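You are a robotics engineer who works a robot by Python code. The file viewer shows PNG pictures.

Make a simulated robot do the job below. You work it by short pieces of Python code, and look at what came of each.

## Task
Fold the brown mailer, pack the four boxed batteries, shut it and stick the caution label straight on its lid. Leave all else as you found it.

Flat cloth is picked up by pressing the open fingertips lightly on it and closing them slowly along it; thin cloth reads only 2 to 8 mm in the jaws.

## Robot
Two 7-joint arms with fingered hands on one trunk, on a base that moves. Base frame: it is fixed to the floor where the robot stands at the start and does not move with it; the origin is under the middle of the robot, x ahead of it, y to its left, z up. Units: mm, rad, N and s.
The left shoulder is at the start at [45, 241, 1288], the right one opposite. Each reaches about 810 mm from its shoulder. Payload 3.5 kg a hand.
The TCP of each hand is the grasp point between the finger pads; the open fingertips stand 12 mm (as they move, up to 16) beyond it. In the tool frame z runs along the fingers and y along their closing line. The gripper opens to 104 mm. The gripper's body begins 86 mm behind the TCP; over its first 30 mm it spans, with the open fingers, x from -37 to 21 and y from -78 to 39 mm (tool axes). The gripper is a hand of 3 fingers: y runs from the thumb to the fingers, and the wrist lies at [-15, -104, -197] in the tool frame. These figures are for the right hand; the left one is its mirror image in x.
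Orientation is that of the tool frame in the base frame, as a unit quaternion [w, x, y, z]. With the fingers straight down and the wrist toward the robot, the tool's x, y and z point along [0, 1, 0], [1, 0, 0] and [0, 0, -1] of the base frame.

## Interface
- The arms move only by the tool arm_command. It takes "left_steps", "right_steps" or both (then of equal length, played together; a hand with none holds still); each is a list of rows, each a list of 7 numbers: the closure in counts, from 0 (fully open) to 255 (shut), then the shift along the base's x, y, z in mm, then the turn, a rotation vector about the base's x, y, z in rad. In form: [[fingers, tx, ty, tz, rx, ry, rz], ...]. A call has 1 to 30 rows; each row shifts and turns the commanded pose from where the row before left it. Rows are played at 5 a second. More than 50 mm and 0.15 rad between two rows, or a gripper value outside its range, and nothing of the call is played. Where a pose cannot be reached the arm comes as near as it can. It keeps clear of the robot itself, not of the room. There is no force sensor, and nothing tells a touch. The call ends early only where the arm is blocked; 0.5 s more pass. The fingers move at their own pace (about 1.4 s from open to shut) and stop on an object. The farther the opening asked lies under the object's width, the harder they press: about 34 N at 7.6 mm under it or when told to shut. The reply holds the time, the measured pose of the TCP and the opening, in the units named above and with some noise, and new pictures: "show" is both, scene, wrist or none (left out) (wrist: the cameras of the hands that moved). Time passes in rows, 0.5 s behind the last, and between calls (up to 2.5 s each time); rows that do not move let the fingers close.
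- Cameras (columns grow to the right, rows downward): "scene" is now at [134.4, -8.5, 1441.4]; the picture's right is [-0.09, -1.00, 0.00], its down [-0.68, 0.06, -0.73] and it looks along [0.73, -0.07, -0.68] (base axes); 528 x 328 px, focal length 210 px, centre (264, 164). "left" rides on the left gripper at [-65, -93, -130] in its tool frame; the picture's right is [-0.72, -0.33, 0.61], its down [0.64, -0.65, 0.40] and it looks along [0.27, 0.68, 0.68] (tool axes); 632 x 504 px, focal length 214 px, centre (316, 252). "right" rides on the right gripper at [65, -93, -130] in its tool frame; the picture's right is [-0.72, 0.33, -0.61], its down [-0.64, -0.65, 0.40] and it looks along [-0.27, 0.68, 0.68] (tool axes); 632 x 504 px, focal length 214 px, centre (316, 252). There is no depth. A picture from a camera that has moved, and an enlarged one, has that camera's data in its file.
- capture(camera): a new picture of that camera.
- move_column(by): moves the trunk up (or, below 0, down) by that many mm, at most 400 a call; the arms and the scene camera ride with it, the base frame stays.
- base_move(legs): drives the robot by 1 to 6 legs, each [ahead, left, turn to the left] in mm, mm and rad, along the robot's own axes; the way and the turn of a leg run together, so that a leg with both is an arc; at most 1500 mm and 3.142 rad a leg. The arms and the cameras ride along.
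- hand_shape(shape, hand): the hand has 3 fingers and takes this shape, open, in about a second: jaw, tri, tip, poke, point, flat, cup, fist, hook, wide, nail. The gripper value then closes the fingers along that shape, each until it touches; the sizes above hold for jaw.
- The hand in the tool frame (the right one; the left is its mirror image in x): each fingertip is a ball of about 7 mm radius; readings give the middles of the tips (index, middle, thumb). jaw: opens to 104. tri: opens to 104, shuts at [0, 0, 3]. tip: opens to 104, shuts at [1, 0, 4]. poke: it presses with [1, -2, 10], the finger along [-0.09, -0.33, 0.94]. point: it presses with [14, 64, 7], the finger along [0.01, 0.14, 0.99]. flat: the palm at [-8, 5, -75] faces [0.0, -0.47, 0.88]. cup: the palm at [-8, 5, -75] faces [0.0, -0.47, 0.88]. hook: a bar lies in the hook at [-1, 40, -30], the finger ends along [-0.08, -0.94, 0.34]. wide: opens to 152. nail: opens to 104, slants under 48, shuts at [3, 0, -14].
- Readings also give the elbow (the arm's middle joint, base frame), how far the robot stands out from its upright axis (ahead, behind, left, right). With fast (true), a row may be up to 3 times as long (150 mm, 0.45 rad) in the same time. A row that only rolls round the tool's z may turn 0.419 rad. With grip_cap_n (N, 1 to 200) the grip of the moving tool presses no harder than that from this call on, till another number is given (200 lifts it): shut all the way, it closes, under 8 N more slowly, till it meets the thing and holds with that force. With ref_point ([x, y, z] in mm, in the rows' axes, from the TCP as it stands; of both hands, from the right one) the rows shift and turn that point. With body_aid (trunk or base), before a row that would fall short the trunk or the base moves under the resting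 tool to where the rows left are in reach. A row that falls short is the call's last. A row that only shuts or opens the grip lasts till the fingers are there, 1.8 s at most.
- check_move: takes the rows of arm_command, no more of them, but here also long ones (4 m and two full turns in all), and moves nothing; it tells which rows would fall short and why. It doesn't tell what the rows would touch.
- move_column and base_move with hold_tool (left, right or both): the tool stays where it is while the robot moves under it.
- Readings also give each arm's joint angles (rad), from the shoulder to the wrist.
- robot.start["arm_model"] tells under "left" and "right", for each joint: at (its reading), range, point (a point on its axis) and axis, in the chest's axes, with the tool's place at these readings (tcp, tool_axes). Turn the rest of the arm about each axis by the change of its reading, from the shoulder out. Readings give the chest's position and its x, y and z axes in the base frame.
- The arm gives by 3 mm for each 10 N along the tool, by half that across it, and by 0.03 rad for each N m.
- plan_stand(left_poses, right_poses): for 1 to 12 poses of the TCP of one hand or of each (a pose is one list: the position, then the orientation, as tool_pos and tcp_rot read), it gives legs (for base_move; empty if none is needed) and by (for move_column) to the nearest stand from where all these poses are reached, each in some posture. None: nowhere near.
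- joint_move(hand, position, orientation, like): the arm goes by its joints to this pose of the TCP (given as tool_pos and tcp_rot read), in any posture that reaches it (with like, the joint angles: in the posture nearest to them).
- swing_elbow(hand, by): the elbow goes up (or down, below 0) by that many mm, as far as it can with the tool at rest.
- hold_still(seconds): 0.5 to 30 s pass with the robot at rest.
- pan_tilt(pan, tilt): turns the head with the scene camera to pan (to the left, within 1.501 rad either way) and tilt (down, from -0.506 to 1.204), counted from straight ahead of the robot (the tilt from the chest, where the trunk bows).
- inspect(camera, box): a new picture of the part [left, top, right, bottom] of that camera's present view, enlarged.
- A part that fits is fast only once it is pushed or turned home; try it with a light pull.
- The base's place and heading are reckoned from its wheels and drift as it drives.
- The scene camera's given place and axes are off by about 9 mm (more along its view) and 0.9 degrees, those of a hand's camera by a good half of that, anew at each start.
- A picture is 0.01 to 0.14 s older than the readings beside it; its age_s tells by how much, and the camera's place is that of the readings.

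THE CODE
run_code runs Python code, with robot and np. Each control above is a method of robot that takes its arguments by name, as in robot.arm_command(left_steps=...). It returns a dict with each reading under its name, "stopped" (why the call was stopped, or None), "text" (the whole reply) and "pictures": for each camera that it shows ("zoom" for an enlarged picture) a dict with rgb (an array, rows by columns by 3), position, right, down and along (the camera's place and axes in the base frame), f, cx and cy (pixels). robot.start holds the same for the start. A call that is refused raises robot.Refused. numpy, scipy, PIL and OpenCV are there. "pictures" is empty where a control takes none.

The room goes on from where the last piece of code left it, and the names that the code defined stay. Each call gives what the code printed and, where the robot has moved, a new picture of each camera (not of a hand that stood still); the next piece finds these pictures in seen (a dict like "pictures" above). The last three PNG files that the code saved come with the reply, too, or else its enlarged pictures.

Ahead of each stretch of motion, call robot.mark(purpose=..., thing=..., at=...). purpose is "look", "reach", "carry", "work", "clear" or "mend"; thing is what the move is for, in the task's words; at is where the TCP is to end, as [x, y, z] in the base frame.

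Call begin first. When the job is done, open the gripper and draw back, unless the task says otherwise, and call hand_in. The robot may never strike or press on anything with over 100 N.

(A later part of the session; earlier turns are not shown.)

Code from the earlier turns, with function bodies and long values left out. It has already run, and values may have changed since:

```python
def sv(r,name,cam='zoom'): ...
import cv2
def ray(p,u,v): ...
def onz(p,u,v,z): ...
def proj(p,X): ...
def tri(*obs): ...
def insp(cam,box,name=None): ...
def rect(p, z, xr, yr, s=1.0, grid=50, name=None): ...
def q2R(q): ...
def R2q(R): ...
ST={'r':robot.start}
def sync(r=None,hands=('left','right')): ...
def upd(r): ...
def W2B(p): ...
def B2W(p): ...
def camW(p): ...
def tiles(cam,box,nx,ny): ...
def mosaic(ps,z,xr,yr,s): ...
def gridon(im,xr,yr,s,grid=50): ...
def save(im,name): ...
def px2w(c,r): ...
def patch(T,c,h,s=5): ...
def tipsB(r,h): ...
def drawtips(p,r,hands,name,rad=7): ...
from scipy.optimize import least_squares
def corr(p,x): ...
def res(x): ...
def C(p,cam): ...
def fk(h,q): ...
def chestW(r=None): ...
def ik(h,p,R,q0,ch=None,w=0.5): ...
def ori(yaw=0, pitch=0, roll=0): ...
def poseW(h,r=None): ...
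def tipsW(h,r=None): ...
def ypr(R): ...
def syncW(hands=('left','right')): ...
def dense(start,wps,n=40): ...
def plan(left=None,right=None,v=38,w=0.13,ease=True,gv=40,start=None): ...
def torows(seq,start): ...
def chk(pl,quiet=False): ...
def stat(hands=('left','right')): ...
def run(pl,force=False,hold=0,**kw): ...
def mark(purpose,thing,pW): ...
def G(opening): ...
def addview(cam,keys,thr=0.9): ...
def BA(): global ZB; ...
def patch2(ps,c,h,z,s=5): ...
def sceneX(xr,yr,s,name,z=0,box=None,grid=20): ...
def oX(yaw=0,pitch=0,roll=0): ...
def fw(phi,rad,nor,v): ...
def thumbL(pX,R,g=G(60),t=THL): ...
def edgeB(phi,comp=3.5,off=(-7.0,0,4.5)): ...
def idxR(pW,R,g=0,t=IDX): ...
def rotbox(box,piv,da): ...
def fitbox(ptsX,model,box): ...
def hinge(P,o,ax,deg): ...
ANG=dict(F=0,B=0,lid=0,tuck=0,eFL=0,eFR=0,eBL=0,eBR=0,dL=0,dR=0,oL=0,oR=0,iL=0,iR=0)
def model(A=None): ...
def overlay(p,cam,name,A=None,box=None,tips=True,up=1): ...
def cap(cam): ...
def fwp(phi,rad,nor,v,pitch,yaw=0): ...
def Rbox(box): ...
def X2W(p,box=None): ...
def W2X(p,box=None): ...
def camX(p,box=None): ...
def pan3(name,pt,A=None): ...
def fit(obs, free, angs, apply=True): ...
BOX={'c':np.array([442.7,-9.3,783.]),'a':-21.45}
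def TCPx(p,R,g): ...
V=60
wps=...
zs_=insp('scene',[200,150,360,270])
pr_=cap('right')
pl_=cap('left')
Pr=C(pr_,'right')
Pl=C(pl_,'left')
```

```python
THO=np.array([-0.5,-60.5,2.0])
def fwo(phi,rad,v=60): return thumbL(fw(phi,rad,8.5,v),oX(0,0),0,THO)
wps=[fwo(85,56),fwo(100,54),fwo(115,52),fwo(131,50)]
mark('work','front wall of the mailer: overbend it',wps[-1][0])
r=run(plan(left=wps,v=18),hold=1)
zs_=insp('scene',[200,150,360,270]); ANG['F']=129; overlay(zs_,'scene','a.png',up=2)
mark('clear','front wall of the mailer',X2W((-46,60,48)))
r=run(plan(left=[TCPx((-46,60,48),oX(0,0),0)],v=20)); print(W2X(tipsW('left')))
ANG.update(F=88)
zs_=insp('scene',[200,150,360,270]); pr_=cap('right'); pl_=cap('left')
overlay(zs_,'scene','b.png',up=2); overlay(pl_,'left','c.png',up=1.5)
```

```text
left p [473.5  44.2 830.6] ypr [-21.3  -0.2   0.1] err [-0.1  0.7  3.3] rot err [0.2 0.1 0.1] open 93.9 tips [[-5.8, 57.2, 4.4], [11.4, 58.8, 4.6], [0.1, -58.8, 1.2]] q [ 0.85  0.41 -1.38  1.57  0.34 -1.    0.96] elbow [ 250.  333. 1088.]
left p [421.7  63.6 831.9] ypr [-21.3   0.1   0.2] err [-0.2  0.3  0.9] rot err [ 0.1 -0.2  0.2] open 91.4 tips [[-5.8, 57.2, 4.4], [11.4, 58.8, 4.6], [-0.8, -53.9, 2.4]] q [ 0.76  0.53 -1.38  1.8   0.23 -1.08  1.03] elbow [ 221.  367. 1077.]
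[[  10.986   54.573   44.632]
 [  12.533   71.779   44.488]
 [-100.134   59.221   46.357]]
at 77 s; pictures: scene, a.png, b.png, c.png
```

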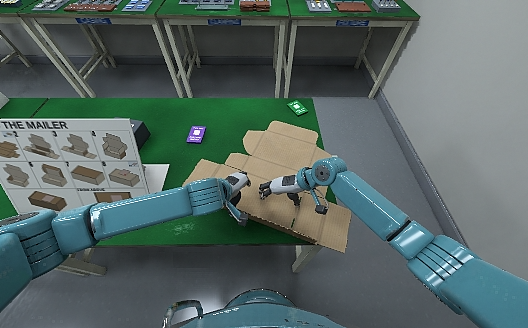

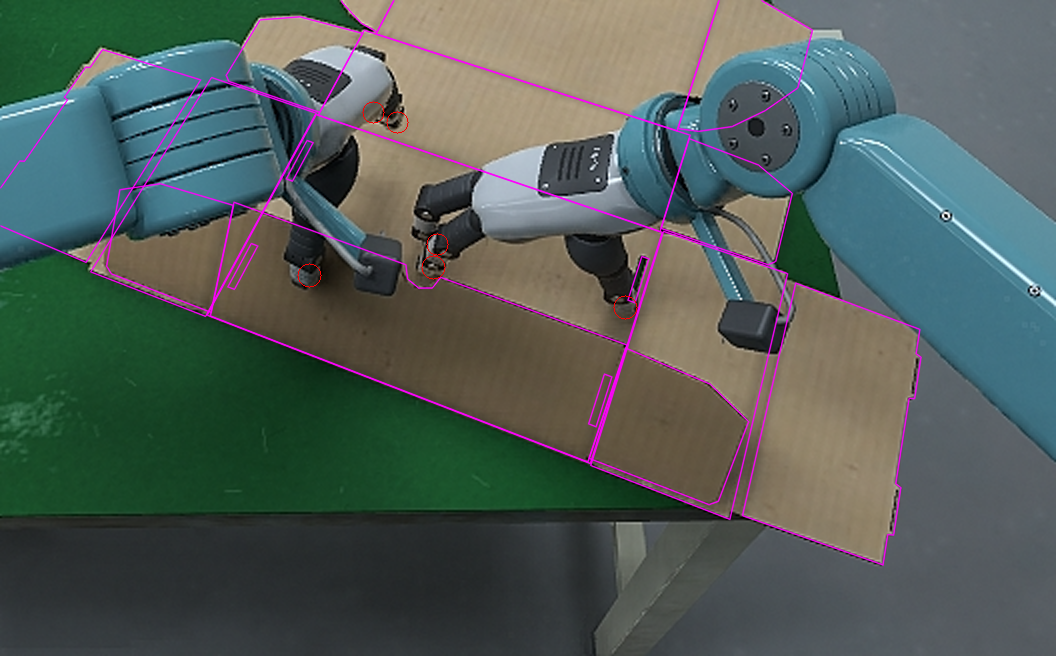

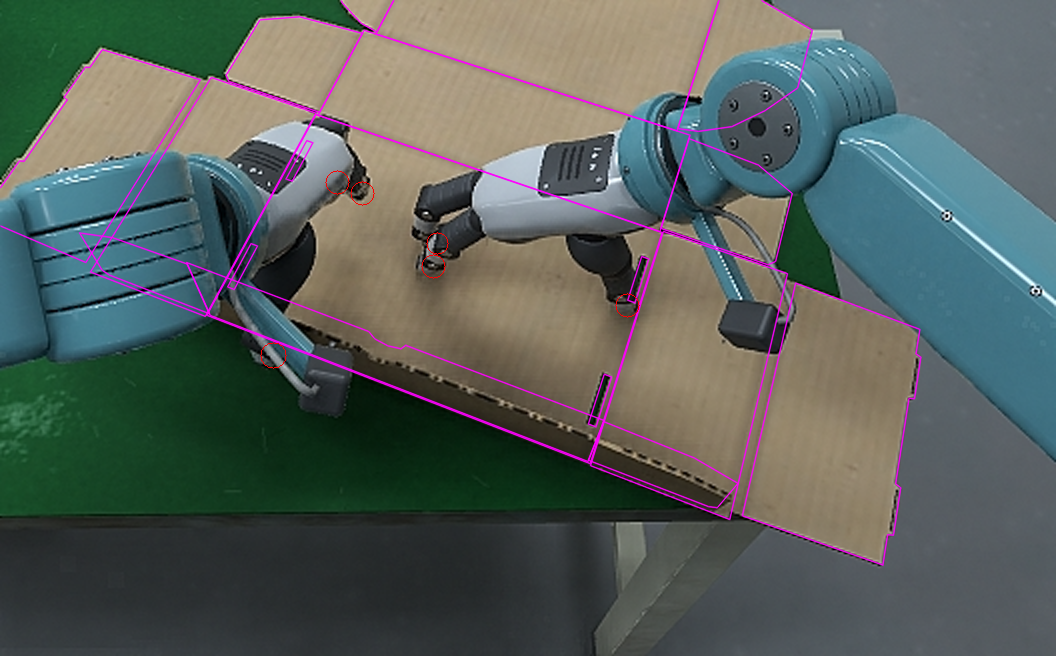

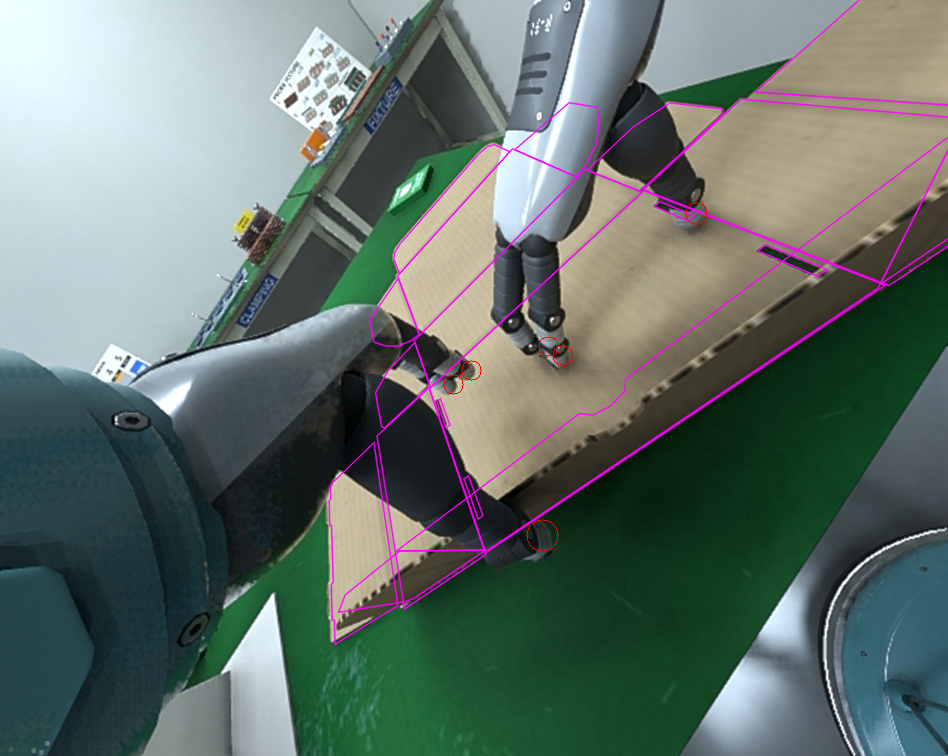

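```python
za=insp('right',[270,60,360,135],'a.png'); zb=insp('left',[290,290,380,390],'b.png'); zc=insp('left',[370,240,450,310],'c.png'); stat()
```

```text
left p [421.7  63.6 831.9] ypr [-21.3   0.1   0.2] err [-0.2  0.3  0.9] rot err [ 0.1 -0.2  0.2] open 91.4 tips [[-5.8, 57.2, 4.4], [11.4, 58.8, 4.6], [-0.8, -53.9, 2.4]] q [ 0.76  0.53 -1.38  1.8   0.23 -1.08  1.03] elbow [ 221.  367. 1077.]
right p [432.4 -62.4 794.2] ypr [75.3  1.4 -0.2] err [1.3 3.9 6.7] rot err [ 1.3 -0.5 -0.2] open 95.7 tips [[5.2, 58.0, 2.5], [-10.8, 59.6, 4.0], [-0.3, -60.6, 1.0]] q [ 0.51  0.33 -0.76  1.36  1.02 -1.01 -0.86] elbow [ 187. -319. 1031.]
at 81 s; pictures: a.png, b.png, c.png
```

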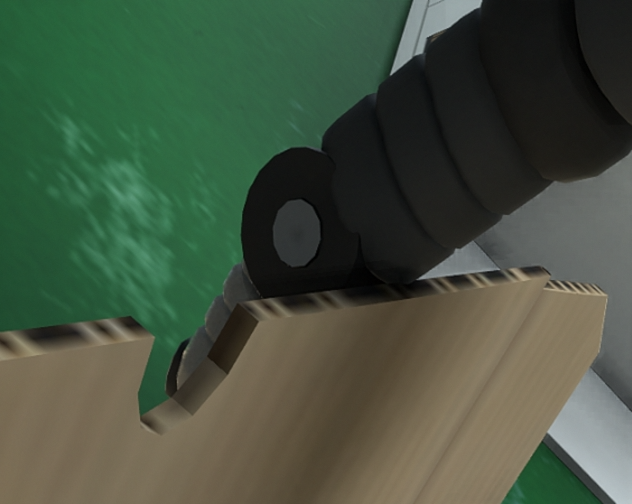

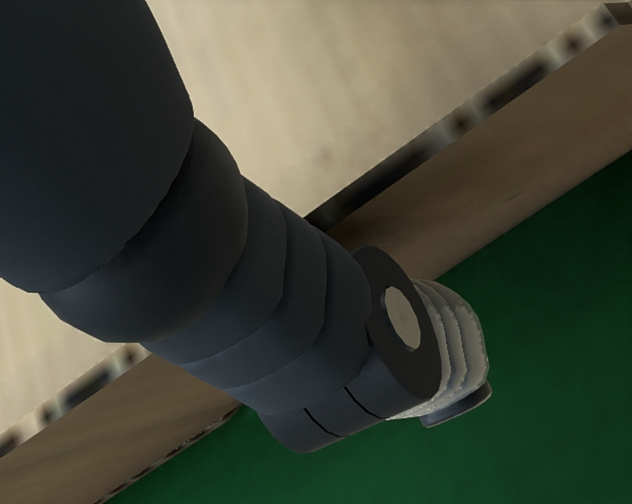

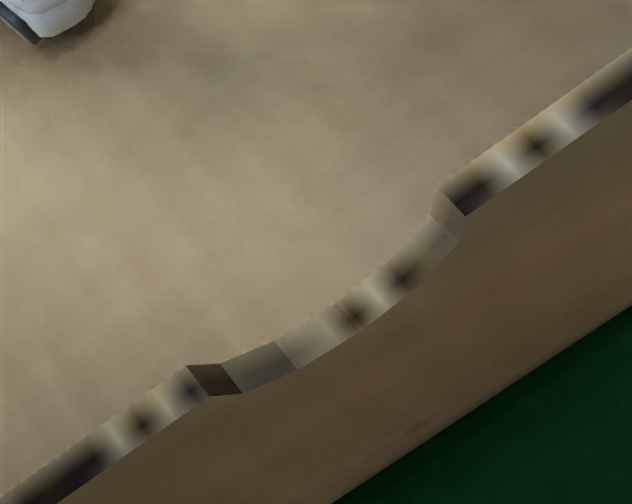

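```python
A_,B_,C_=C(za,'right'),C(zb,'left'),C(zc,'left')
X,e=tri((A_,297,232),(B_,402,318)); print('axle cap',W2X(X),e)
X,e=tri((A_,152,337),(C_,440,186)); print('notch R inner top',W2X(X),e)
X,e=tri((A_,258,318),(C_,187,365)); print('notch L inner top',W2X(X),e)
fit([(C_,440,186,'F',(-154,-10.5)),(C_,187,365,'F',(-154,10.5))],[],['F'])
```

```text
axle cap [-102.774   53.084   69.97 ] [0.1, 0.1]
notch R inner top [-88.627  -9.55   74.537] [0.0, 0.0]
notch L inner top [-88.642  12.859  74.745] [0.1, 0.1]
res [1.  2.4]
{'c': array([442.7,  -9.3, 783. ]), 'a': -21.45, 'rx': 0, 'ry': 0} {'F': np.float64(80.9)}
at 81 s; pictures: none, as the robot has not moved
```

```python
mark('clear','front wall of the mailer',X2W((-72,60,48)))
r=run(plan(left=[TCPx((-72,60,48),oX(0,0),0)],v=14)); print(W2X(tipsW('left')))
ANG.update(F=70)
zs_=insp('scene',[200,150,360,270]); pr_=cap('right'); pl_=cap('left')
overlay(zs_,'scene','a.png',up=2); overlay(pl_,'left','b.png',up=1.5); za=insp('right',[260,40,360,125],'c.png')
```

```text
left p [397.5  71.6 832.7] ypr [-21.3   0.1   0.2] err [-0.1 -1.3  1.7] rot err [ 0.1 -0.2  0.2] open 99.8 tips [[-5.8, 57.2, 4.4], [11.4, 58.8, 4.6], [-1.6, -59.1, 2.3]] q [ 0.73  0.58 -1.4   1.89  0.19 -1.11  1.08] elbow [ 210.  382. 1080.]
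[[ -14.388   53.156   45.432]
 [ -12.841   70.362   45.288]
 [-130.706   56.987   47.241]]
at 86 s; pictures: scene, right, left, a.png, b.png, c.png
```

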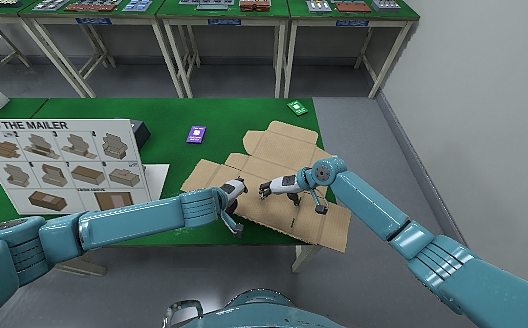

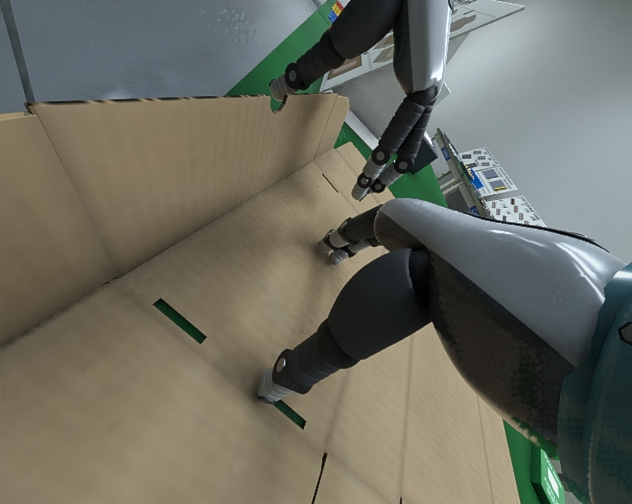

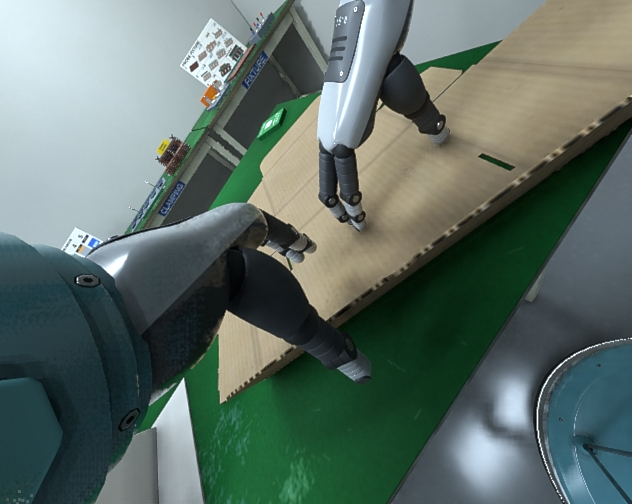

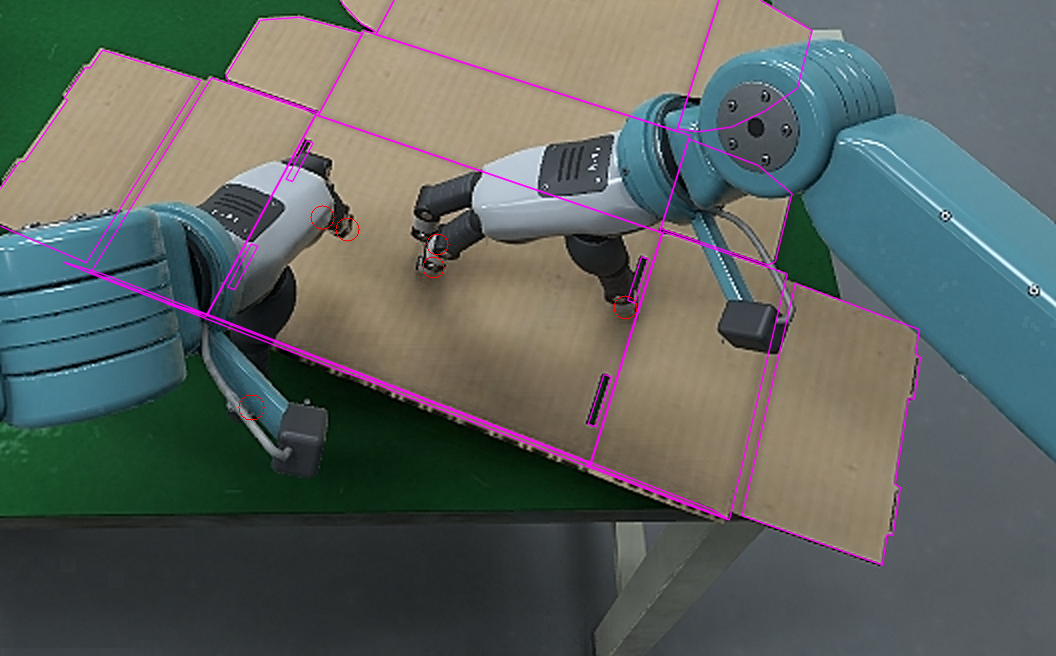

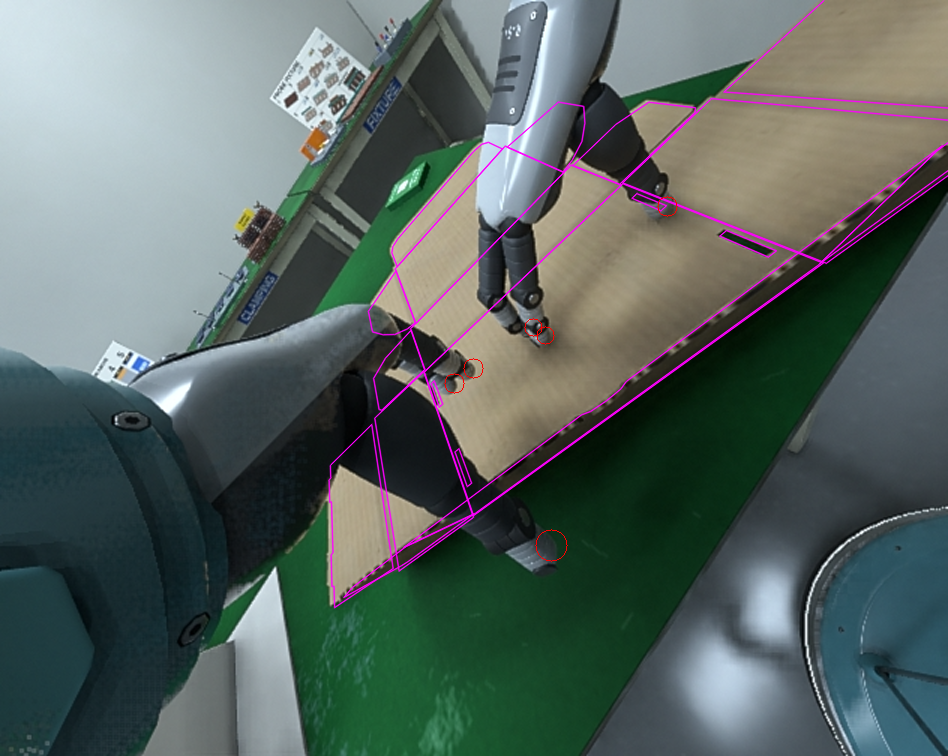

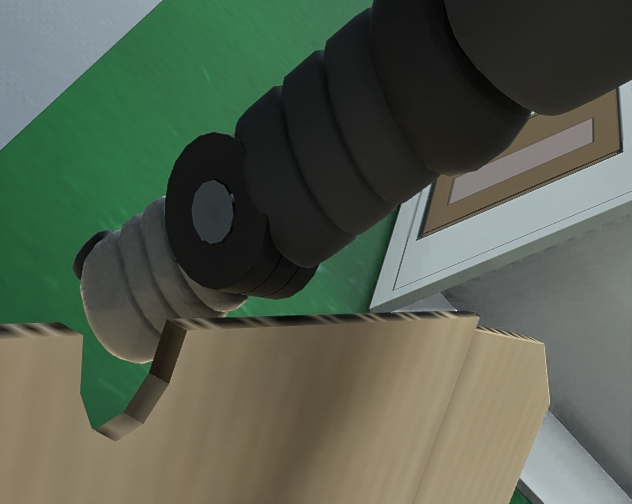

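```python
def profile(cam,h,name,yr_=(-130,130),zr_=(-170,30),x=0,s=4):
    p,R=poseW(h); c=C(cap(cam),cam)
    cor=np.array([p+R.apply([x,a,b]) for a in yr_ for b in zr_]); uv=proj(c,cor)
    H_,W_=c['rgb'].shape[:2]
    l,t=np.clip(uv.min(0),0,None); r_,b=np.minimum(uv.max(0),[W_,H_])
    z=C(insp(cam,[l,t,r_,b]),cam)
    ys=np.arange(yr_[0],yr_[1],1/s); zs=np.arange(zr_[0],zr_[1],1/s); Z,Y=np.meshgrid(zs,ys,indexing='ij')
    P=R.apply(np.stack([np.full_like(Y,x),Y,Z],-1).reshape(-1,3)).reshape(Y.shape+(3,))+p
    uv=proj(z,P).astype('float32'); im=np.ascontiguousarray(cv2.remap(np.asarray(z['rgb']).astype('uint8'),uv[...,0],uv[...,1],cv2.INTER_LINEAR))
    ov=im.copy()
    for y in range(int(np.ceil(yr_[0]/20)*20),yr_[1],20): cv2.line(ov,(int((y-yr_[0])*s),0),(int((y-yr_[0])*s),im.shape[0]),(255,255,0),1)
    for z_ in range(int(np.ceil(zr_[0]/20)*20),zr_[1],20): cv2.line(ov,(0,int((z_-zr_[0])*s)),(im.shape[1],int((z_-zr_[0])*s)),(255,255,0),1)
    im=cv2.addWeighted(im,.7,ov,.3,0)
    for y in range(int(np.ceil(yr_[0]/20)*20),yr_[1],20): cv2.putText(im,str(y),(int((y-yr_[0])*s)+2,12),0,0.45,(255,0,0),1)
    for z_ in range(int(np.ceil(zr_[0]/20)*20),zr_[1],20): cv2.putText(im,str(z_),(2,int((z_-zr_[0])*s)-2),0,0.45,(255,0,0),1)
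    save(im,name)
profile('right','left','a.png')
Pr=C(pr_,'right')
fit([(Pr,36,114,'F',(-152,-118.5)),(C(za,'right'),82,337,'F',(-154,-10.5)),(C(za,'right'),186,333,'F',(-154,10.5))],[],['F'])
```

```text
res [2.4 1.9 1.9]
{'c': array([442.7,  -9.3, 783. ]), 'a': -21.45, 'rx': 0, 'ry': 0} {'F': np.float64(70.1)}
at 86 s; pictures: a.png
```

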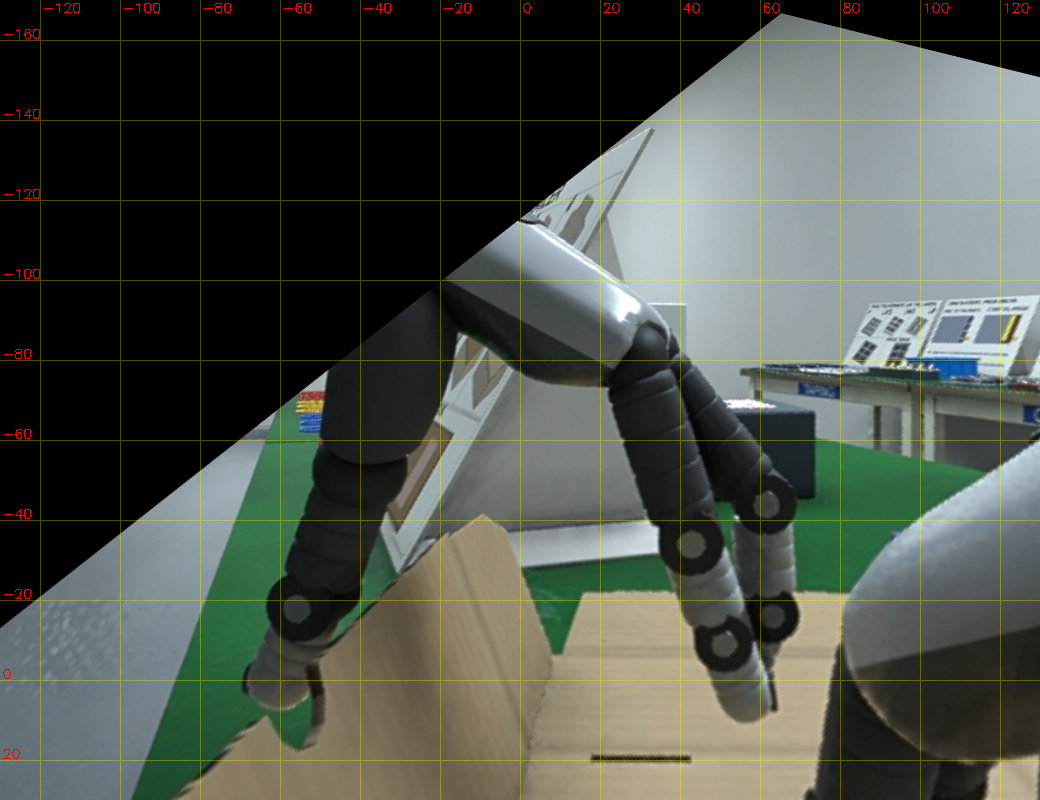

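```python
mark('work','front wall of the mailer: crease it right over',fwo(160,52)[0])
pr=X2W((36,-54,5.5)); RP=oX(95)
pl=plan(left=[fwo(62,58),fwo(80,56)],right=[(X2W((24,-56,13)),RP,0),(pr,RP,0)],v=16)
pl2=plan(left=[fwo(a,r_) for a,r_ in ((100,55),(120,54),(140,53),(161,52))],v=24,start={'left':pl['left'][-1]})
pl={'left':pl['left']+pl2['left'],'right':pl['right']+[pl['right'][-1]]*len(pl2['left'])}
r=run(pl,hold=3)
zs_=insp('scene',[200,150,360,270]); ANG['F']=160; overlay(zs_,'scene','a.png',up=2); overlay(cap('right'),'right','b.png',up=1.5)
```

```text
left p [490.2  36.5 813.9] ypr [-21.4  -1.1   0. ] err [-2.   0.3  4.9] rot err [0.4 1.  0. ] open 96.2 tips [[-5.8, 57.2, 4.4], [11.4, 58.8, 4.6], [0.9, -69.1, -2.9]] q [ 0.87  0.34 -1.38  1.41  0.38 -0.93  0.91] elbow [ 253.  315. 1086.]
right p [454.2 -71.8 793. ] ypr [73.5  1.  -0.1] err [-2.3  0.9  4.5] rot err [ 1.  -0.4 -0.1] open 101.1 tips [[5.2, 58.0, 2.5], [-12.5, 58.8, 4.4], [0.4, -59.2, 1.9]] q [ 0.56  0.3  -0.74  1.25  1.05 -1.01 -0.9 ] elbow [ 201. -311. 1039.]
at 90 s; pictures: scene, right, left, a.png, b.png
```

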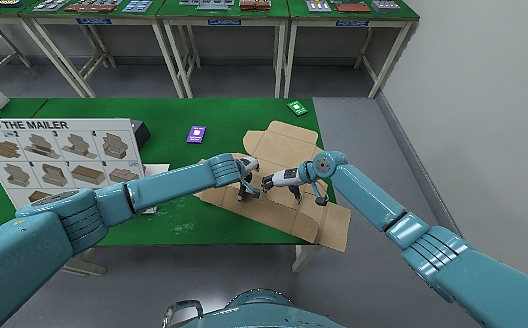

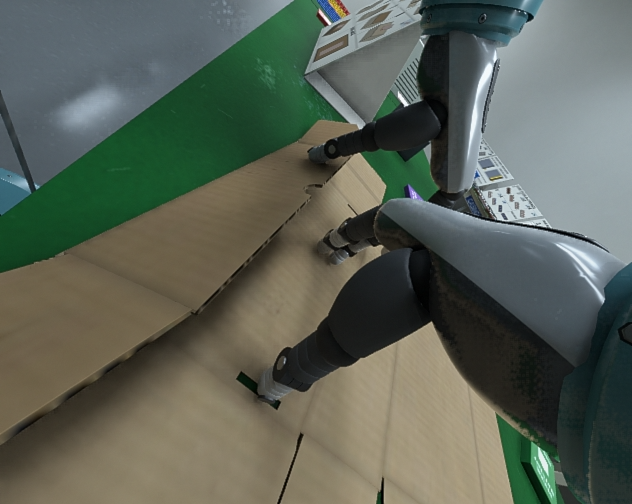

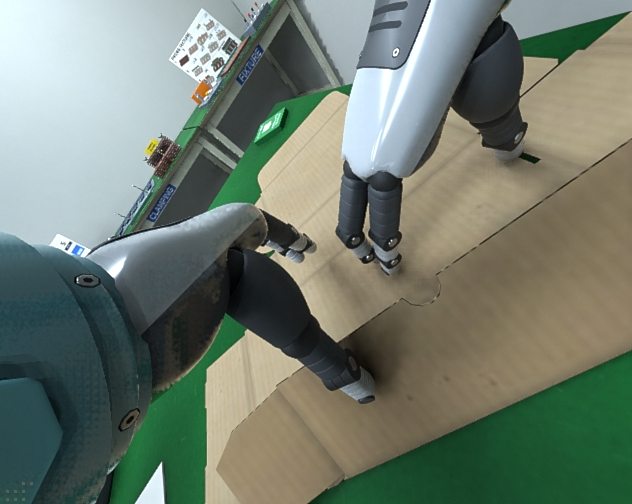

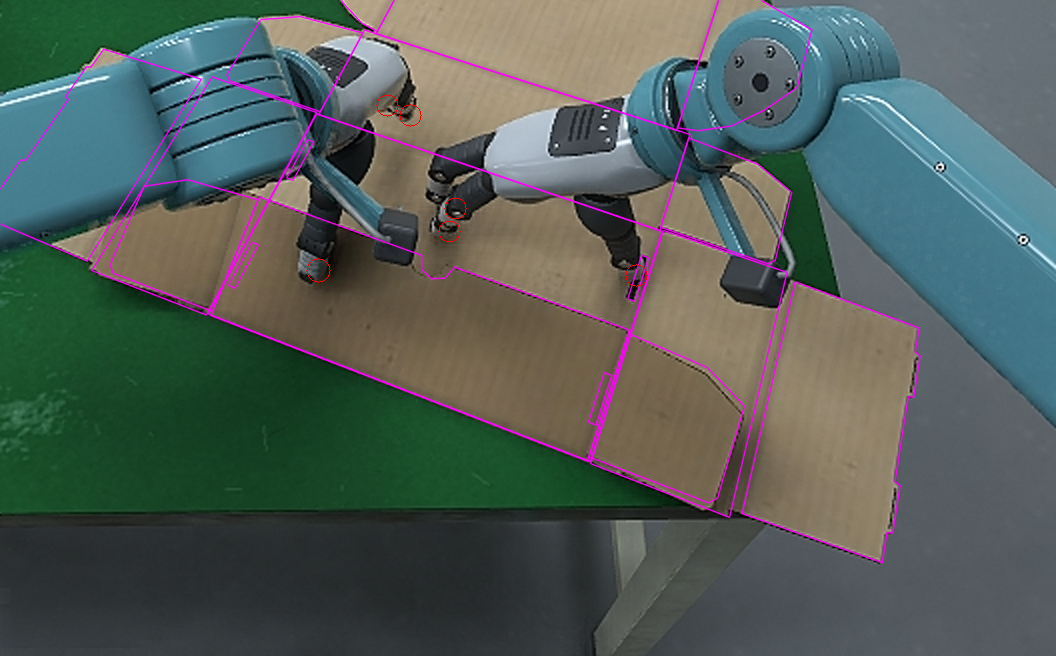

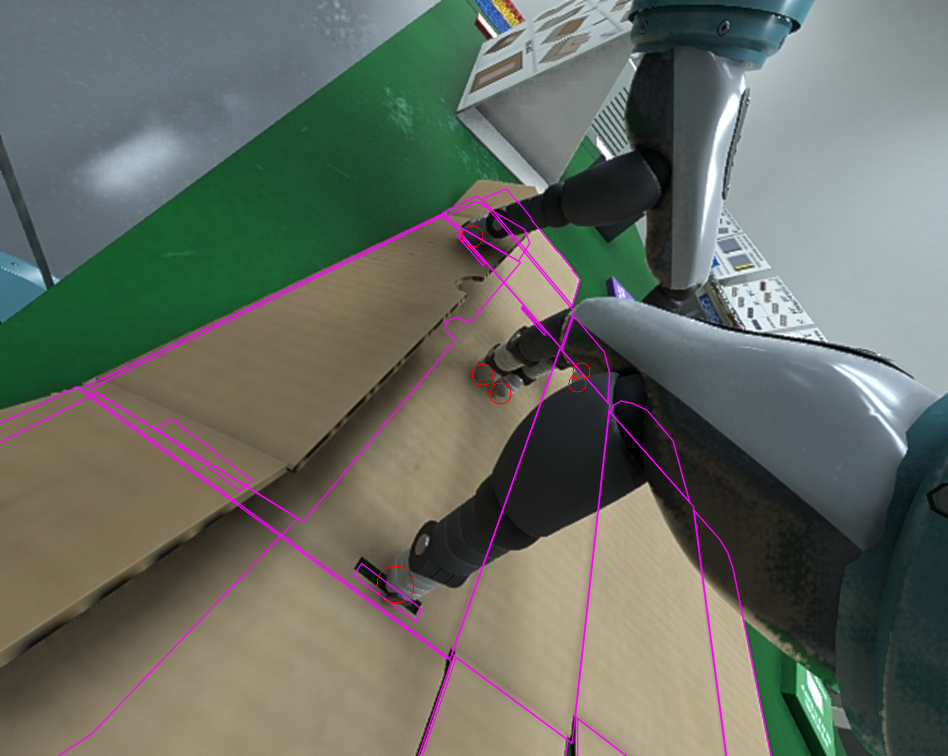

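```python
Pr=C(cap('right'),'right'); Pl=C(cap('left'),'left')
fit([(Pr,193,311,'F',(-154,-118.5,-2)),(Pl,400,297,'F',(-154,10.5,-2)),(Pl,434,273,'F',(-154,-10.5,-2))],[],['F'])
mark('clear','front wall of the mailer',X2W((-68,60,48)))
r=run(plan(left=[fwo(135,56),fwo(105,56),TCPx((-68,60,48),oX(0,0),0)],v=24)); print(W2X(tipsW('left')))
ANG.update(F=75)
pr_=cap('right'); pl_=cap('left')
overlay(pr_,'right','a.png',up=1.5); za=insp('right',[260,40,360,125],'b.png')
```

```text
res [3.2 3.8 2.6]
{'c': array([442.7,  -9.3, 783. ]), 'a': -21.45, 'rx': 0, 'ry': 0} {'F': np.float64(142.5)}
left p [400.7  70.6 834.2] ypr [-21.3   0.2  -0.1] err [-0.7 -0.9  3.2] rot err [-0.1 -0.2  0.2] open 95.7 tips [[-5.9, 56.5, 3.3], [11.4, 58.8, 4.6], [0.3, -58.8, 1.3]] q [ 0.73  0.58 -1.4   1.88  0.19 -1.1   1.07] elbow [ 210.  378. 1076.]
[[ -11.778   53.235   48.152]
 [  -9.526   70.541   46.842]
 [-127.104   59.077   49.645]]
at 92 s; pictures: scene, left, a.png, b.png
```

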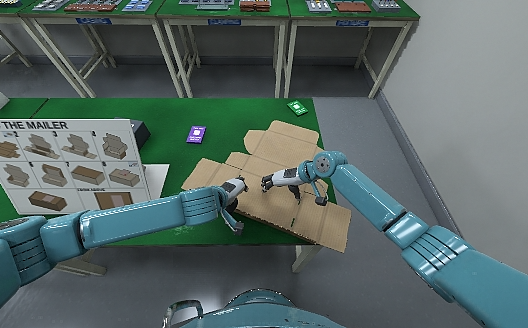

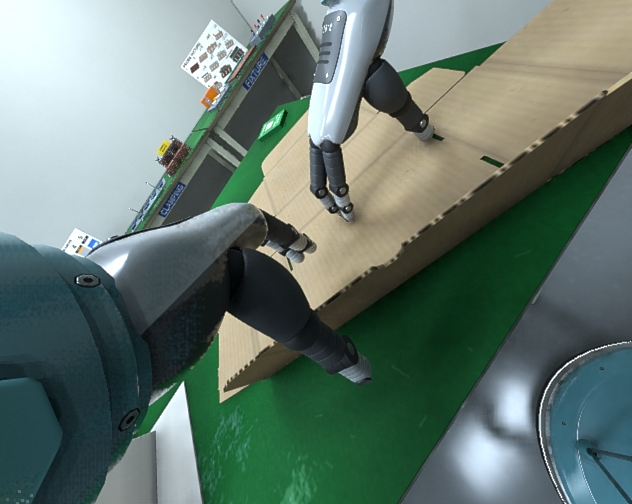

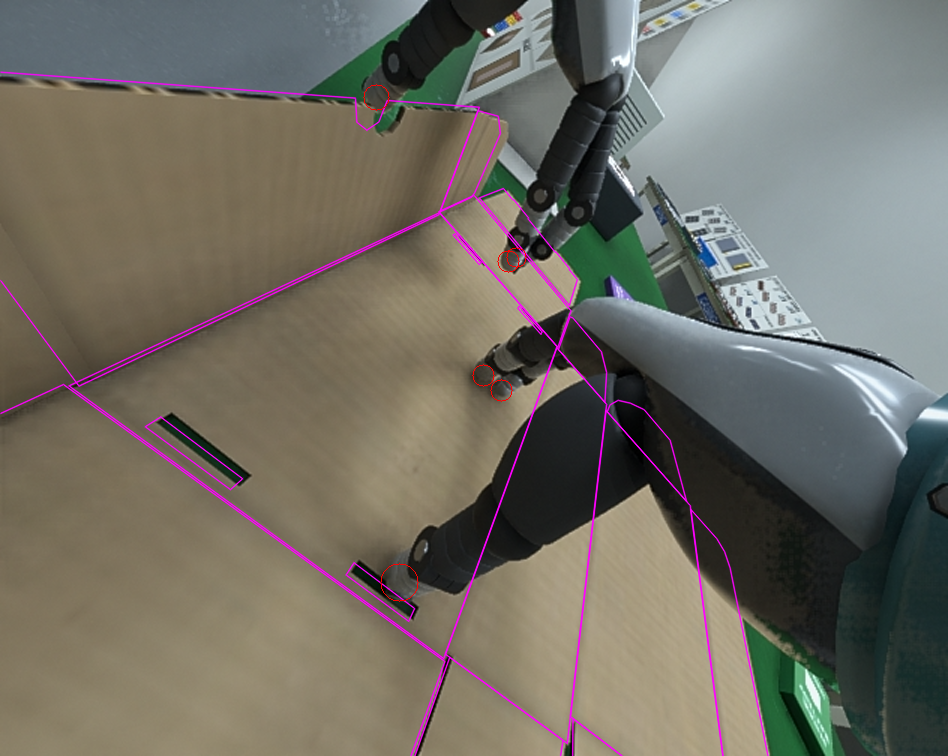

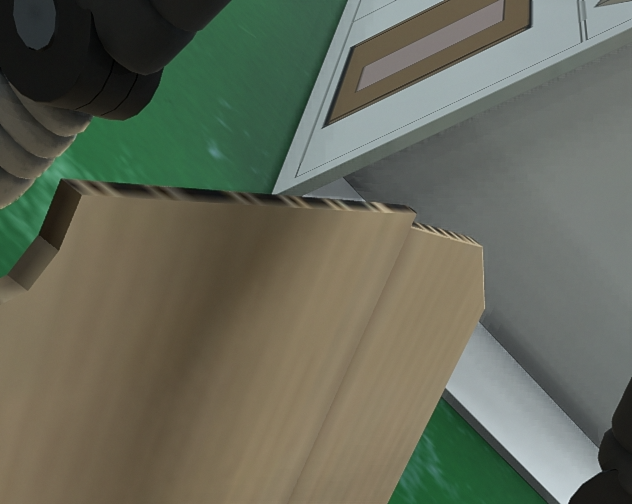

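```python
zs_=insp('scene',[200,150,360,270]); Zs=C(zs_,'scene'); Pl=C(pl_,'left')
ANG['F']=79
overlay(zs_,'scene','a.png',up=2); overlay(pl_,'left','b.png',up=1.5); stat()
B1={'c':np.array([440.,-100,783]),'a':-45.}
c,A=chestW(); qL=np.array(ST['r']['left_joint angles']); qR=np.array(ST['r']['right_joint angles'])
def oB(b,yaw=0,pitch=0,roll=0): return ori(yaw+b['a'],pitch,roll)
FT=np.array([0,105,-20.])
for dz in (0,-60,-120):
    ch=(c+[0,0,dz],A); print('dz',dz)
    T=[('left',X2W((-79,20,8),B1),oB(B1,0)),('left',X2W((-85,60,45),B1),oB(B1,0))]
    for tip,yaw,pit in [((138,-100,-12),90,30),((138,-200,-12),90,30),((85,-100,62),90,10),((35,-100,50),90,10),((-100,-178,40),90,0),((-20,-85,45),90,0)]:
        R=oB(B1,yaw,pit); T.append(('right',X2W(tip,B1)-R.apply(FT),R))
    for tip,pit in [((0,-255,-18),50),((0,-116,101),50),((0,-106,28),0)]:
        R=oB(B1,90,pit); T.append(('right',X2W(tip,B1)-R.apply([0,37,4]),R))
    for h,p,R in T:
        q,e,pts=ik(h,p,R,qL if h=='left' else qR,ch); print(h,p.round(0),round(e,1),q.round(2),pts[3].round(0),pts[5].round(0))
```

```text
left p [400.7  70.6 834.2] ypr [-21.3   0.2  -0.1] err [-0.7 -0.9  3.2] rot err [-0.1 -0.2  0.2] open 95.7 tips [[-5.9, 56.5, 3.3], [11.4, 58.8, 4.6], [0.3, -58.8, 1.3]] q [ 0.73  0.58 -1.4   1.88  0.19 -1.1   1.07] elbow [ 210.  378. 1076.]
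right p [458.3 -70.7 793.2] ypr [73.3  1.  -0.1] err [1.8 2.1 4.7] rot err [ 1.  -0.4 -0.3] open 95.1 tips [[5.2, 58.0, 2.5], [-11.0, 60.1, 3.5], [0.1, -59.3, 1.2]] q [ 0.57  0.3  -0.74  1.25  1.04 -1.01 -0.9 ] elbow [ 201. -313. 1039.]
dz 0
left [398. -30. 791.] 0.0 [ 0.83  0.31 -1.55  1.52  0.37 -0.8   0.74] [ 246.  305. 1075.] [335.  55. 988.]
left [422.   3. 828.] 0.0 [ 0.91  0.42 -1.52  1.63  0.5  -0.82  0.66] [ 256.  337. 1098.] [ 359.   87. 1025.]
right [ 410. -326.  701.] 0.0 [ 0.3   0.38  0.17  0.49  1.83 -1.15 -2.21] [ 131. -357. 1024.] [ 287. -470.  820.]
right [ 339. -396.  701.] 0.2 [ 0.31  0.52  0.19  0.22  1.92 -1.35 -2.41] [ 129. -396. 1044.] [ 216. -540.  820.]
right [ 359. -301.  807.] 0.0 [-0.21  0.68 -0.04  1.74  1.3  -0.8  -0.97] [   3. -430. 1055.] [ 272. -409.  983.]
right [ 323. -266.  795.] 0.0 [-0.33  0.65 -0.09  1.85  1.19 -0.71 -0.89] [ -26. -422. 1055.] [ 237. -374.  971.]
right [ 169. -229.  803.] 0.0 [-0.81  0.38  0.07  2.24  0.77 -0.85 -0.83] [-157. -354. 1089.] [ 106. -314. 1000.]
right [ 292. -220.  808.] 0.0 [-0.34  0.53 -0.14  2.07  0.73 -0.98 -0.53] [ -37. -390. 1036.] [ 228. -305. 1005.]
right [ 241. -299.  739.] 0.0 [-0.21  0.25  0.49  0.84  2.02 -1.55 -2.37] [ -14. -327. 1003.] [  97. -464.  786.]
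right [ 339. -201.  858.] 0.0 [ 0.1   1.05 -1.1   1.67  0.72  0.73 -0.05] [  60. -490. 1117.] [ 195. -366.  905.]
right [ 339. -201.  815.] 0.0 [-0.13  0.54 -0.26  1.99  0.7  -1.02 -0.43] [  16. -389. 1025.] [ 276. -286. 1012.]
dz -60
left [398. -30. 791.] 0.0 [ 0.9   0.36 -1.5   1.72  0.44 -0.96  0.73] [ 257.  320. 1032.] [335.  55. 988.]
left [422.   3. 828.] 0.0 [ 0.97  0.46 -1.45  1.79  0.58 -0.98  0.65] [ 265.  349. 1056.] [ 359.   87. 1025.]
right [ 410. -326.  701.] 0.0 [ 0.05  0.4   0.21  1.07  1.74 -1.08 -1.83] [  64. -364.  952.] [ 287. -470.  820.]
right [ 339. -396.  701.] 0.0 [-0.07  0.47  0.39  1.01  1.81 -1.26 -1.94] [  31. -388.  964.] [ 216. -540.  820.]
right [ 359. -301.  807.] 0.0 [-0.25  0.64  0.13  1.94  1.22 -1.   -0.82] [  -7. -425.  992.] [ 272. -409.  983.]
right [ 323. -266.  795.] 0.0 [-0.37  0.57  0.11  2.05  1.1  -0.95 -0.78] [ -40. -407.  988.] [ 237. -374.  971.]
right [ 169. -229.  803.] 0.0 [-0.86  0.3   0.2   2.46  0.78 -1.06 -0.8 ] [-171. -334. 1033.] [ 106. -314. 1000.]
right [ 292. -220.  808.] 0.0 [-0.34  0.52 -0.04  2.27  0.74 -1.18 -0.46] [ -37. -390.  976.] [ 228. -305. 1005.]
right [ 241. -299.  739.] 0.0 [-0.37  0.16  0.59  1.29  1.99 -1.49 -2.11] [ -63. -305.  951.] [  97. -464.  786.]
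right [ 339. -201.  858.] 0.0 [-0.39  0.09  0.35  1.92  1.77 -1.08 -1.6 ] [ -67. -279.  948.] [ 195. -366.  905.]
right [ 339. -201.  815.] 0.0 [-0.11  0.56 -0.2   2.17  0.72 -1.2  -0.33] [  23. -397.  970.] [ 276. -286. 1012.]
dz -120
left [398. -30. 791.] 0.0 [ 0.97  0.39 -1.43  1.87  0.53 -1.11  0.72] [271. 327. 991.] [335.  55. 988.]
left [422.   3. 828.] 0.0 [ 1.04  0.48 -1.36  1.92  0.67 -1.12  0.64] [ 276.  354. 1015.] [ 359.   87. 1025.]
right [ 410. -326.  701.] 0.0 [-0.06  0.44  0.25  1.38  1.68 -1.06 -1.57] [  35. -376.  897.] [ 287. -470.  820.]
right [ 339. -396.  701.] 0.0 [-0.19  0.46  0.49  1.33  1.75 -1.28 -1.7 ] [  -2. -388.  907.] [ 216. -540.  820.]
right [ 359. -301.  807.] 0.0 [-0.22  0.6   0.26  2.09  1.19 -1.21 -0.71] [  -2. -419.  927.] [ 272. -409.  983.]
right [ 323. -266.  795.] 0.0 [-0.34  0.52  0.24  2.23  1.09 -1.18 -0.68] [ -37. -397.  921.] [ 237. -374.  971.]
right [ 169. -229.  803.] 30.7 [ 0.79  1.62 -1.9   2.51 -0.24 -0.36  1.07] [  41. -544. 1154.] [ 118. -345.  972.]
right [ 292. -220.  808.] 0.0 [-0.28  0.52  0.04  2.43  0.79 -1.39 -0.36] [ -21. -393.  914.] [ 228. -305. 1005.]
right [ 241. -299.  739.] 0.0 [-0.46  0.11  0.66  1.6   1.97 -1.47 -1.89] [ -91. -291.  900.] [  97. -464.  786.]
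right [ 339. -201.  858.] 0.0 [-0.42  0.13  0.38  2.14  1.71 -1.04 -1.37] [ -74. -291.  893.] [ 195. -366.  905.]
right [ 339. -201.  815.] 0.0 [-0.03  0.6  -0.15  2.32  0.78 -1.38 -0.22] [  43. -407.  915.] [ 276. -286. 1012.]
at 92 s; pictures: a.png, b.png
```

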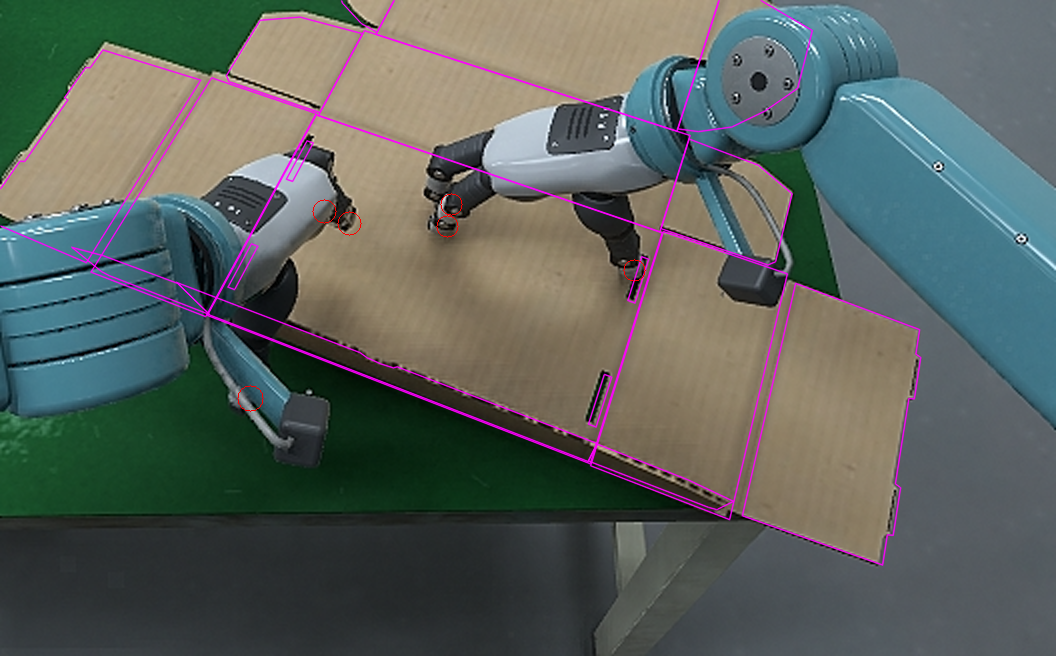

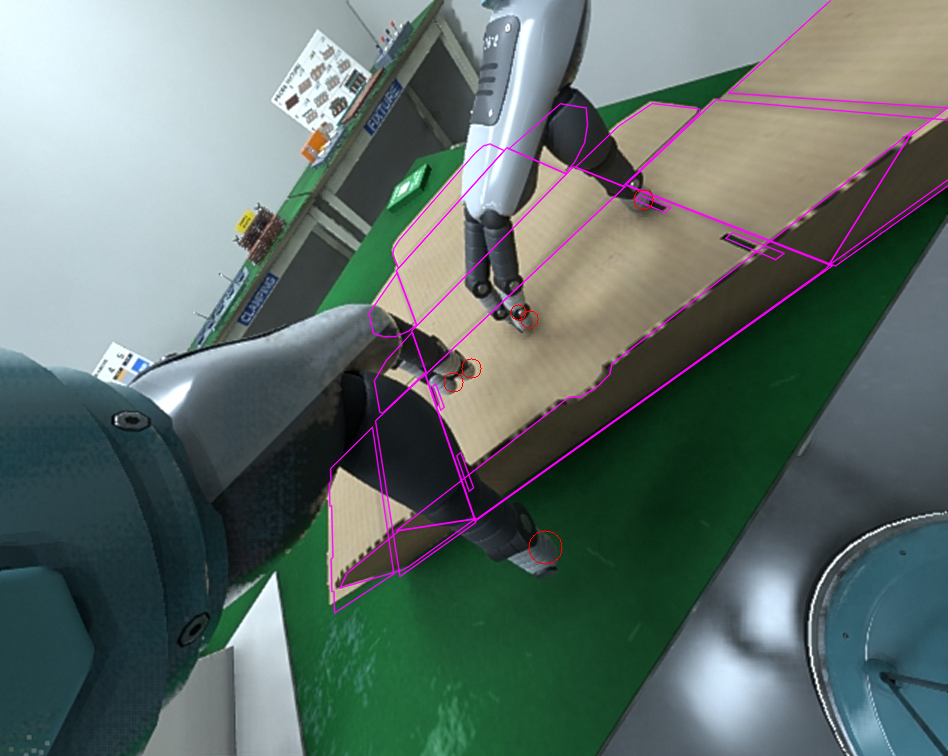

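```python
def outline(keys):
    E=[]
    for k in keys:
        s=1 if k.endswith('L') else -1
        if k[0]=='i': L=[[(-74,s*207),(-71.5,s*281),(-58,s*281)],[(-22,s*281),(22,s*281)],[(58,s*281),(71.5,s*281),(74,s*207)]]
        elif k[0]=='o': L=[[(-78.5,s*130),(-78.5,s*199.5)],[(78.5,s*130),(78.5,s*199.5)]]
        elif k[:2]=='eB': L=[[(84,s*191),(136,s*191),(149,s*166),(152,s*120)]]
        elif k[:2]=='eF': L=[[(-84,s*191),(-136,s*191),(-149,s*166),(-152,s*120)]]
        elif k[0]=='d': L=[[(172,s*143),(193,s*161),(220,s*178),(274,s*178),(297,s*109.5)]]
        elif k=='tuck': L=[[(306,-105),(354,-105)],[(376,-82),(376,82)],[(354,105),(306,105)]]
        elif k=='F': L=[[(-154,-118),(-154,-12)],[(-154,12),(-154,118)]]
        elif k=='base': L=[[(t*26,s_*114.8),(t*56,s_*114.8)] for t in (1,-1) for s_ in (1,-1)]; continue
        for l in L:
            l=np.array(l,float)
            for a,b in zip(l[:-1],l[1:]):
                n=max(2,int(np.linalg.norm(b-a)/6)); E.append((k,np.c_[a+np.outer((np.arange(n)+.5)/n,b-a),np.zeros(n)]))
    return E
def pan3v(name,P,A): return np.array([pan3(name,P[0],A)+ (pan3(name,P[-1],A)-pan3(name,P[0],A))*t for t in np.linspace(0,1,len(P))])
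def brown(rgb):
    im=cv2.GaussianBlur(np.asarray(rgb).astype('float32'),(0,0),0.8); s=im.sum(-1)+1
    return ((im[...,0]-im[...,2])/s>0.035)&((im[...,0]-im[...,1])/s>-0.01)&(im[...,0]>45)
def efit(pics,keys,free=('x','y','a'),angs=(),apply=True,scales=(6,2,1)):
    from scipy.ndimage import map_coordinates
    E=outline(keys); DT=[]
    for p in pics:
        m=brown(p['rgb']).astype('uint8'); DT.append(cv2.distanceTransform(m,cv2.DIST_L2,5)-cv2.distanceTransform(1-m,cv2.DIST_L2,5))
    def unpack(x):
        b={'c':BOX['c'].copy(),'a':BOX['a'],'rx':BOX.get('rx',0),'ry':BOX.get('ry',0)}
        for k,val in zip(free,x):
            if k in ('x','y','z'): b['c']['xyz'.index(k)]=val
            else: b[k]=float(val)
        return b,dict(zip(angs,map(float,x[len(free):])))
    def f(x):
        b,A=unpack(x); X=X2W(np.concatenate([pan3v(k,P,A) for k,P in E]),b); o=[]
        for p,D in zip(pics,DT):
            uv=proj(p,X); d=((X-p['position'])@p['along'])/p['f']
            o.append(map_coordinates(D,[uv[:,1],uv[:,0]],order=1,cval=30)*np.abs(d))
        return np.concatenate(o)
    x=np.array([BOX['c']['xyz'.index(k)] if k in ('x','y','z') else BOX.get(k,0) for k in free]+[ANG[k] for k in angs],float)
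    for sc in scales:
        def jac(x):
            return np.stack([(f(x+e*.15)-f(x-e*.15))/.3 for e in np.eye(len(x))],1)
        s=least_squares(f,x,jac=jac,loss='cauchy',f_scale=sc,max_nfev=25); x=s.x
    b,A=unpack(x); print('inl',round(float((np.abs(s.fun)<1.5).mean()),2),b,{k:round(v,1) for k,v in A.items()})
    if apply: BOX.update(b); ANG.update(A)
ANG['F']=78
zs_=insp('scene',[170,110,370,270]); efit([C(zs_,'scene')],['iL','iR','eBL','dL','tuck'])
Sx=C(insp('scene',[275,90,320,125]),'scene'); save(gridon(mosaic([Sx],795,(820,980),(-260,-80),4),(820,980),(-260,-80),4,20),'a.png')
def ibox(b0,b1,t): return {'c':b0['c']*(1-t)+b1['c']*t,'a':b0['a']*(1-t)+b1['a']*t}
for t in np.linspace(0,1,9): print(round(t,2),X2W([(376,85,0),(370,99,0),(356,105,0),(274,178,0)],ibox(BOX,B1,t))[:,:2].round(0).tolist())
```

```text
inl 0.69 {'c': array([445.52 ,  -8.808, 783.   ]), 'a': -22.14154408669599, 'rx': 0, 'ry': 0} {}
0.0 [[826.0, -72.0], [826.0, -57.0], [815.0, -46.0], [766.0, 53.0]]
0.12 [[822.0, -102.0], [822.0, -87.0], [812.0, -75.0], [768.0, 25.0]]
0.25 [[816.0, -132.0], [818.0, -117.0], [808.0, -105.0], [770.0, -2.0]]
0.38 [[810.0, -162.0], [812.0, -147.0], [803.0, -135.0], [770.0, -30.0]]
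0.5 [[803.0, -191.0], [806.0, -177.0], [797.0, -164.0], [769.0, -58.0]]
0.62 [[795.0, -221.0], [799.0, -206.0], [791.0, -193.0], [768.0, -85.0]]
0.75 [[786.0, -249.0], [790.0, -235.0], [783.0, -221.0], [766.0, -113.0]]
0.88 [[777.0, -278.0], [781.0, -263.0], [775.0, -250.0], [763.0, -140.0]]
1.0 [[766.0, -306.0], [772.0, -292.0], [766.0, -277.0], [760.0, -168.0]]
at 92 s; pictures: a.png
```

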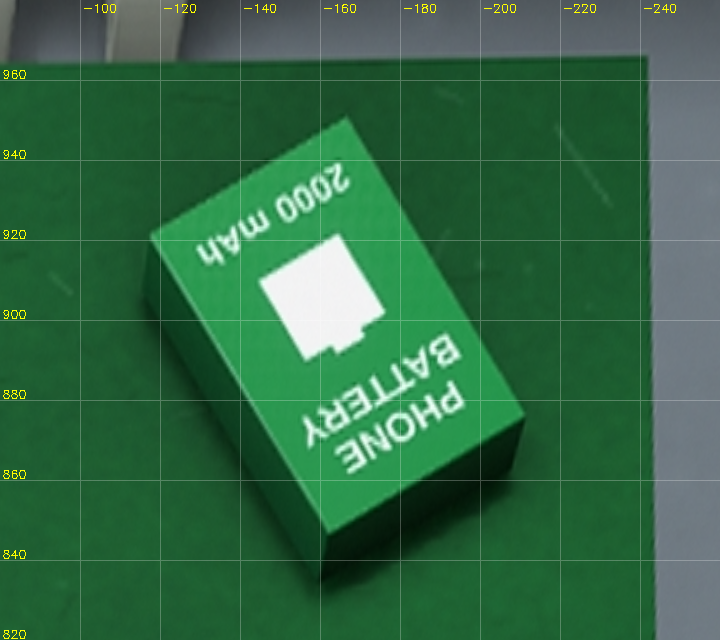

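```python
syncW(['left'])
THR=np.array([0,-59.5,2.5])
def thumbR(pX,R,g=0,t=THR,box=None): return (X2W(pX,box)-R.apply(t),R,g)
mark('reach','front wall of the mailer',X2W((-86,60,40)))
pl=plan(left=[TCPx((-80,60,44),oX(0,6),G(70)),TCPx((-86,60,40),oX(0,10),G(30))],
        right=[thumbR((10,-112,24),oX(82)),thumbR((-70,-105,20),oX(62))],v=22,gv=30)
pl['left']+=[(pl['left'][-1][0],pl['left'][-1][1],255)]; pl['right']+=[pl['right'][-1]]
r=run(pl,grip_cap_n=18,hold=2); print(W2X(tipsW('left')),W2X(tipsW('right')))
overlay(insp('scene',[200,150,360,270]),'scene','a.png',up=2)
```

```text
left p [390.1  78.2 821.2] ypr [-22.1   9.7  -0.3] err [ 1.6 -1.  -1.8] rot err [-0.1  0.4  0.1] open 0.2 tips [[-5.4, 4.6, 3.7], [10.3, 4.2, 4.0], [-0.4, -8.2, 2.8]] q [ 0.61  0.65 -1.41  1.92 -0.12 -0.98  1.21] elbow [ 179.  400. 1069.]
right p [386.4 -42.6 805.3] ypr [39.6 -0.1  0.3] err [-0.4 -1.  -0.2] rot err [ 0.2  0.3 -0.3] open 101.2 tips [[5.2, 58.0, 2.5], [-10.5, 58.8, 3.8], [0.5, -60.6, 1.2]] q [ 0.19  0.25 -0.68  1.76  0.26 -1.05  0.02] elbow [ 102. -299.  994.]
[[-78.944  54.301  35.354]
 [-79.312  69.999  34.916]
 [-91.72   59.275  34.06 ]] [[ -19.177   -0.024   19.718]
 [  -4.976   -6.75    18.327]
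 [ -71.166 -106.723   21.22 ]]
at 97 s; pictures: scene, right, left, a.png
```

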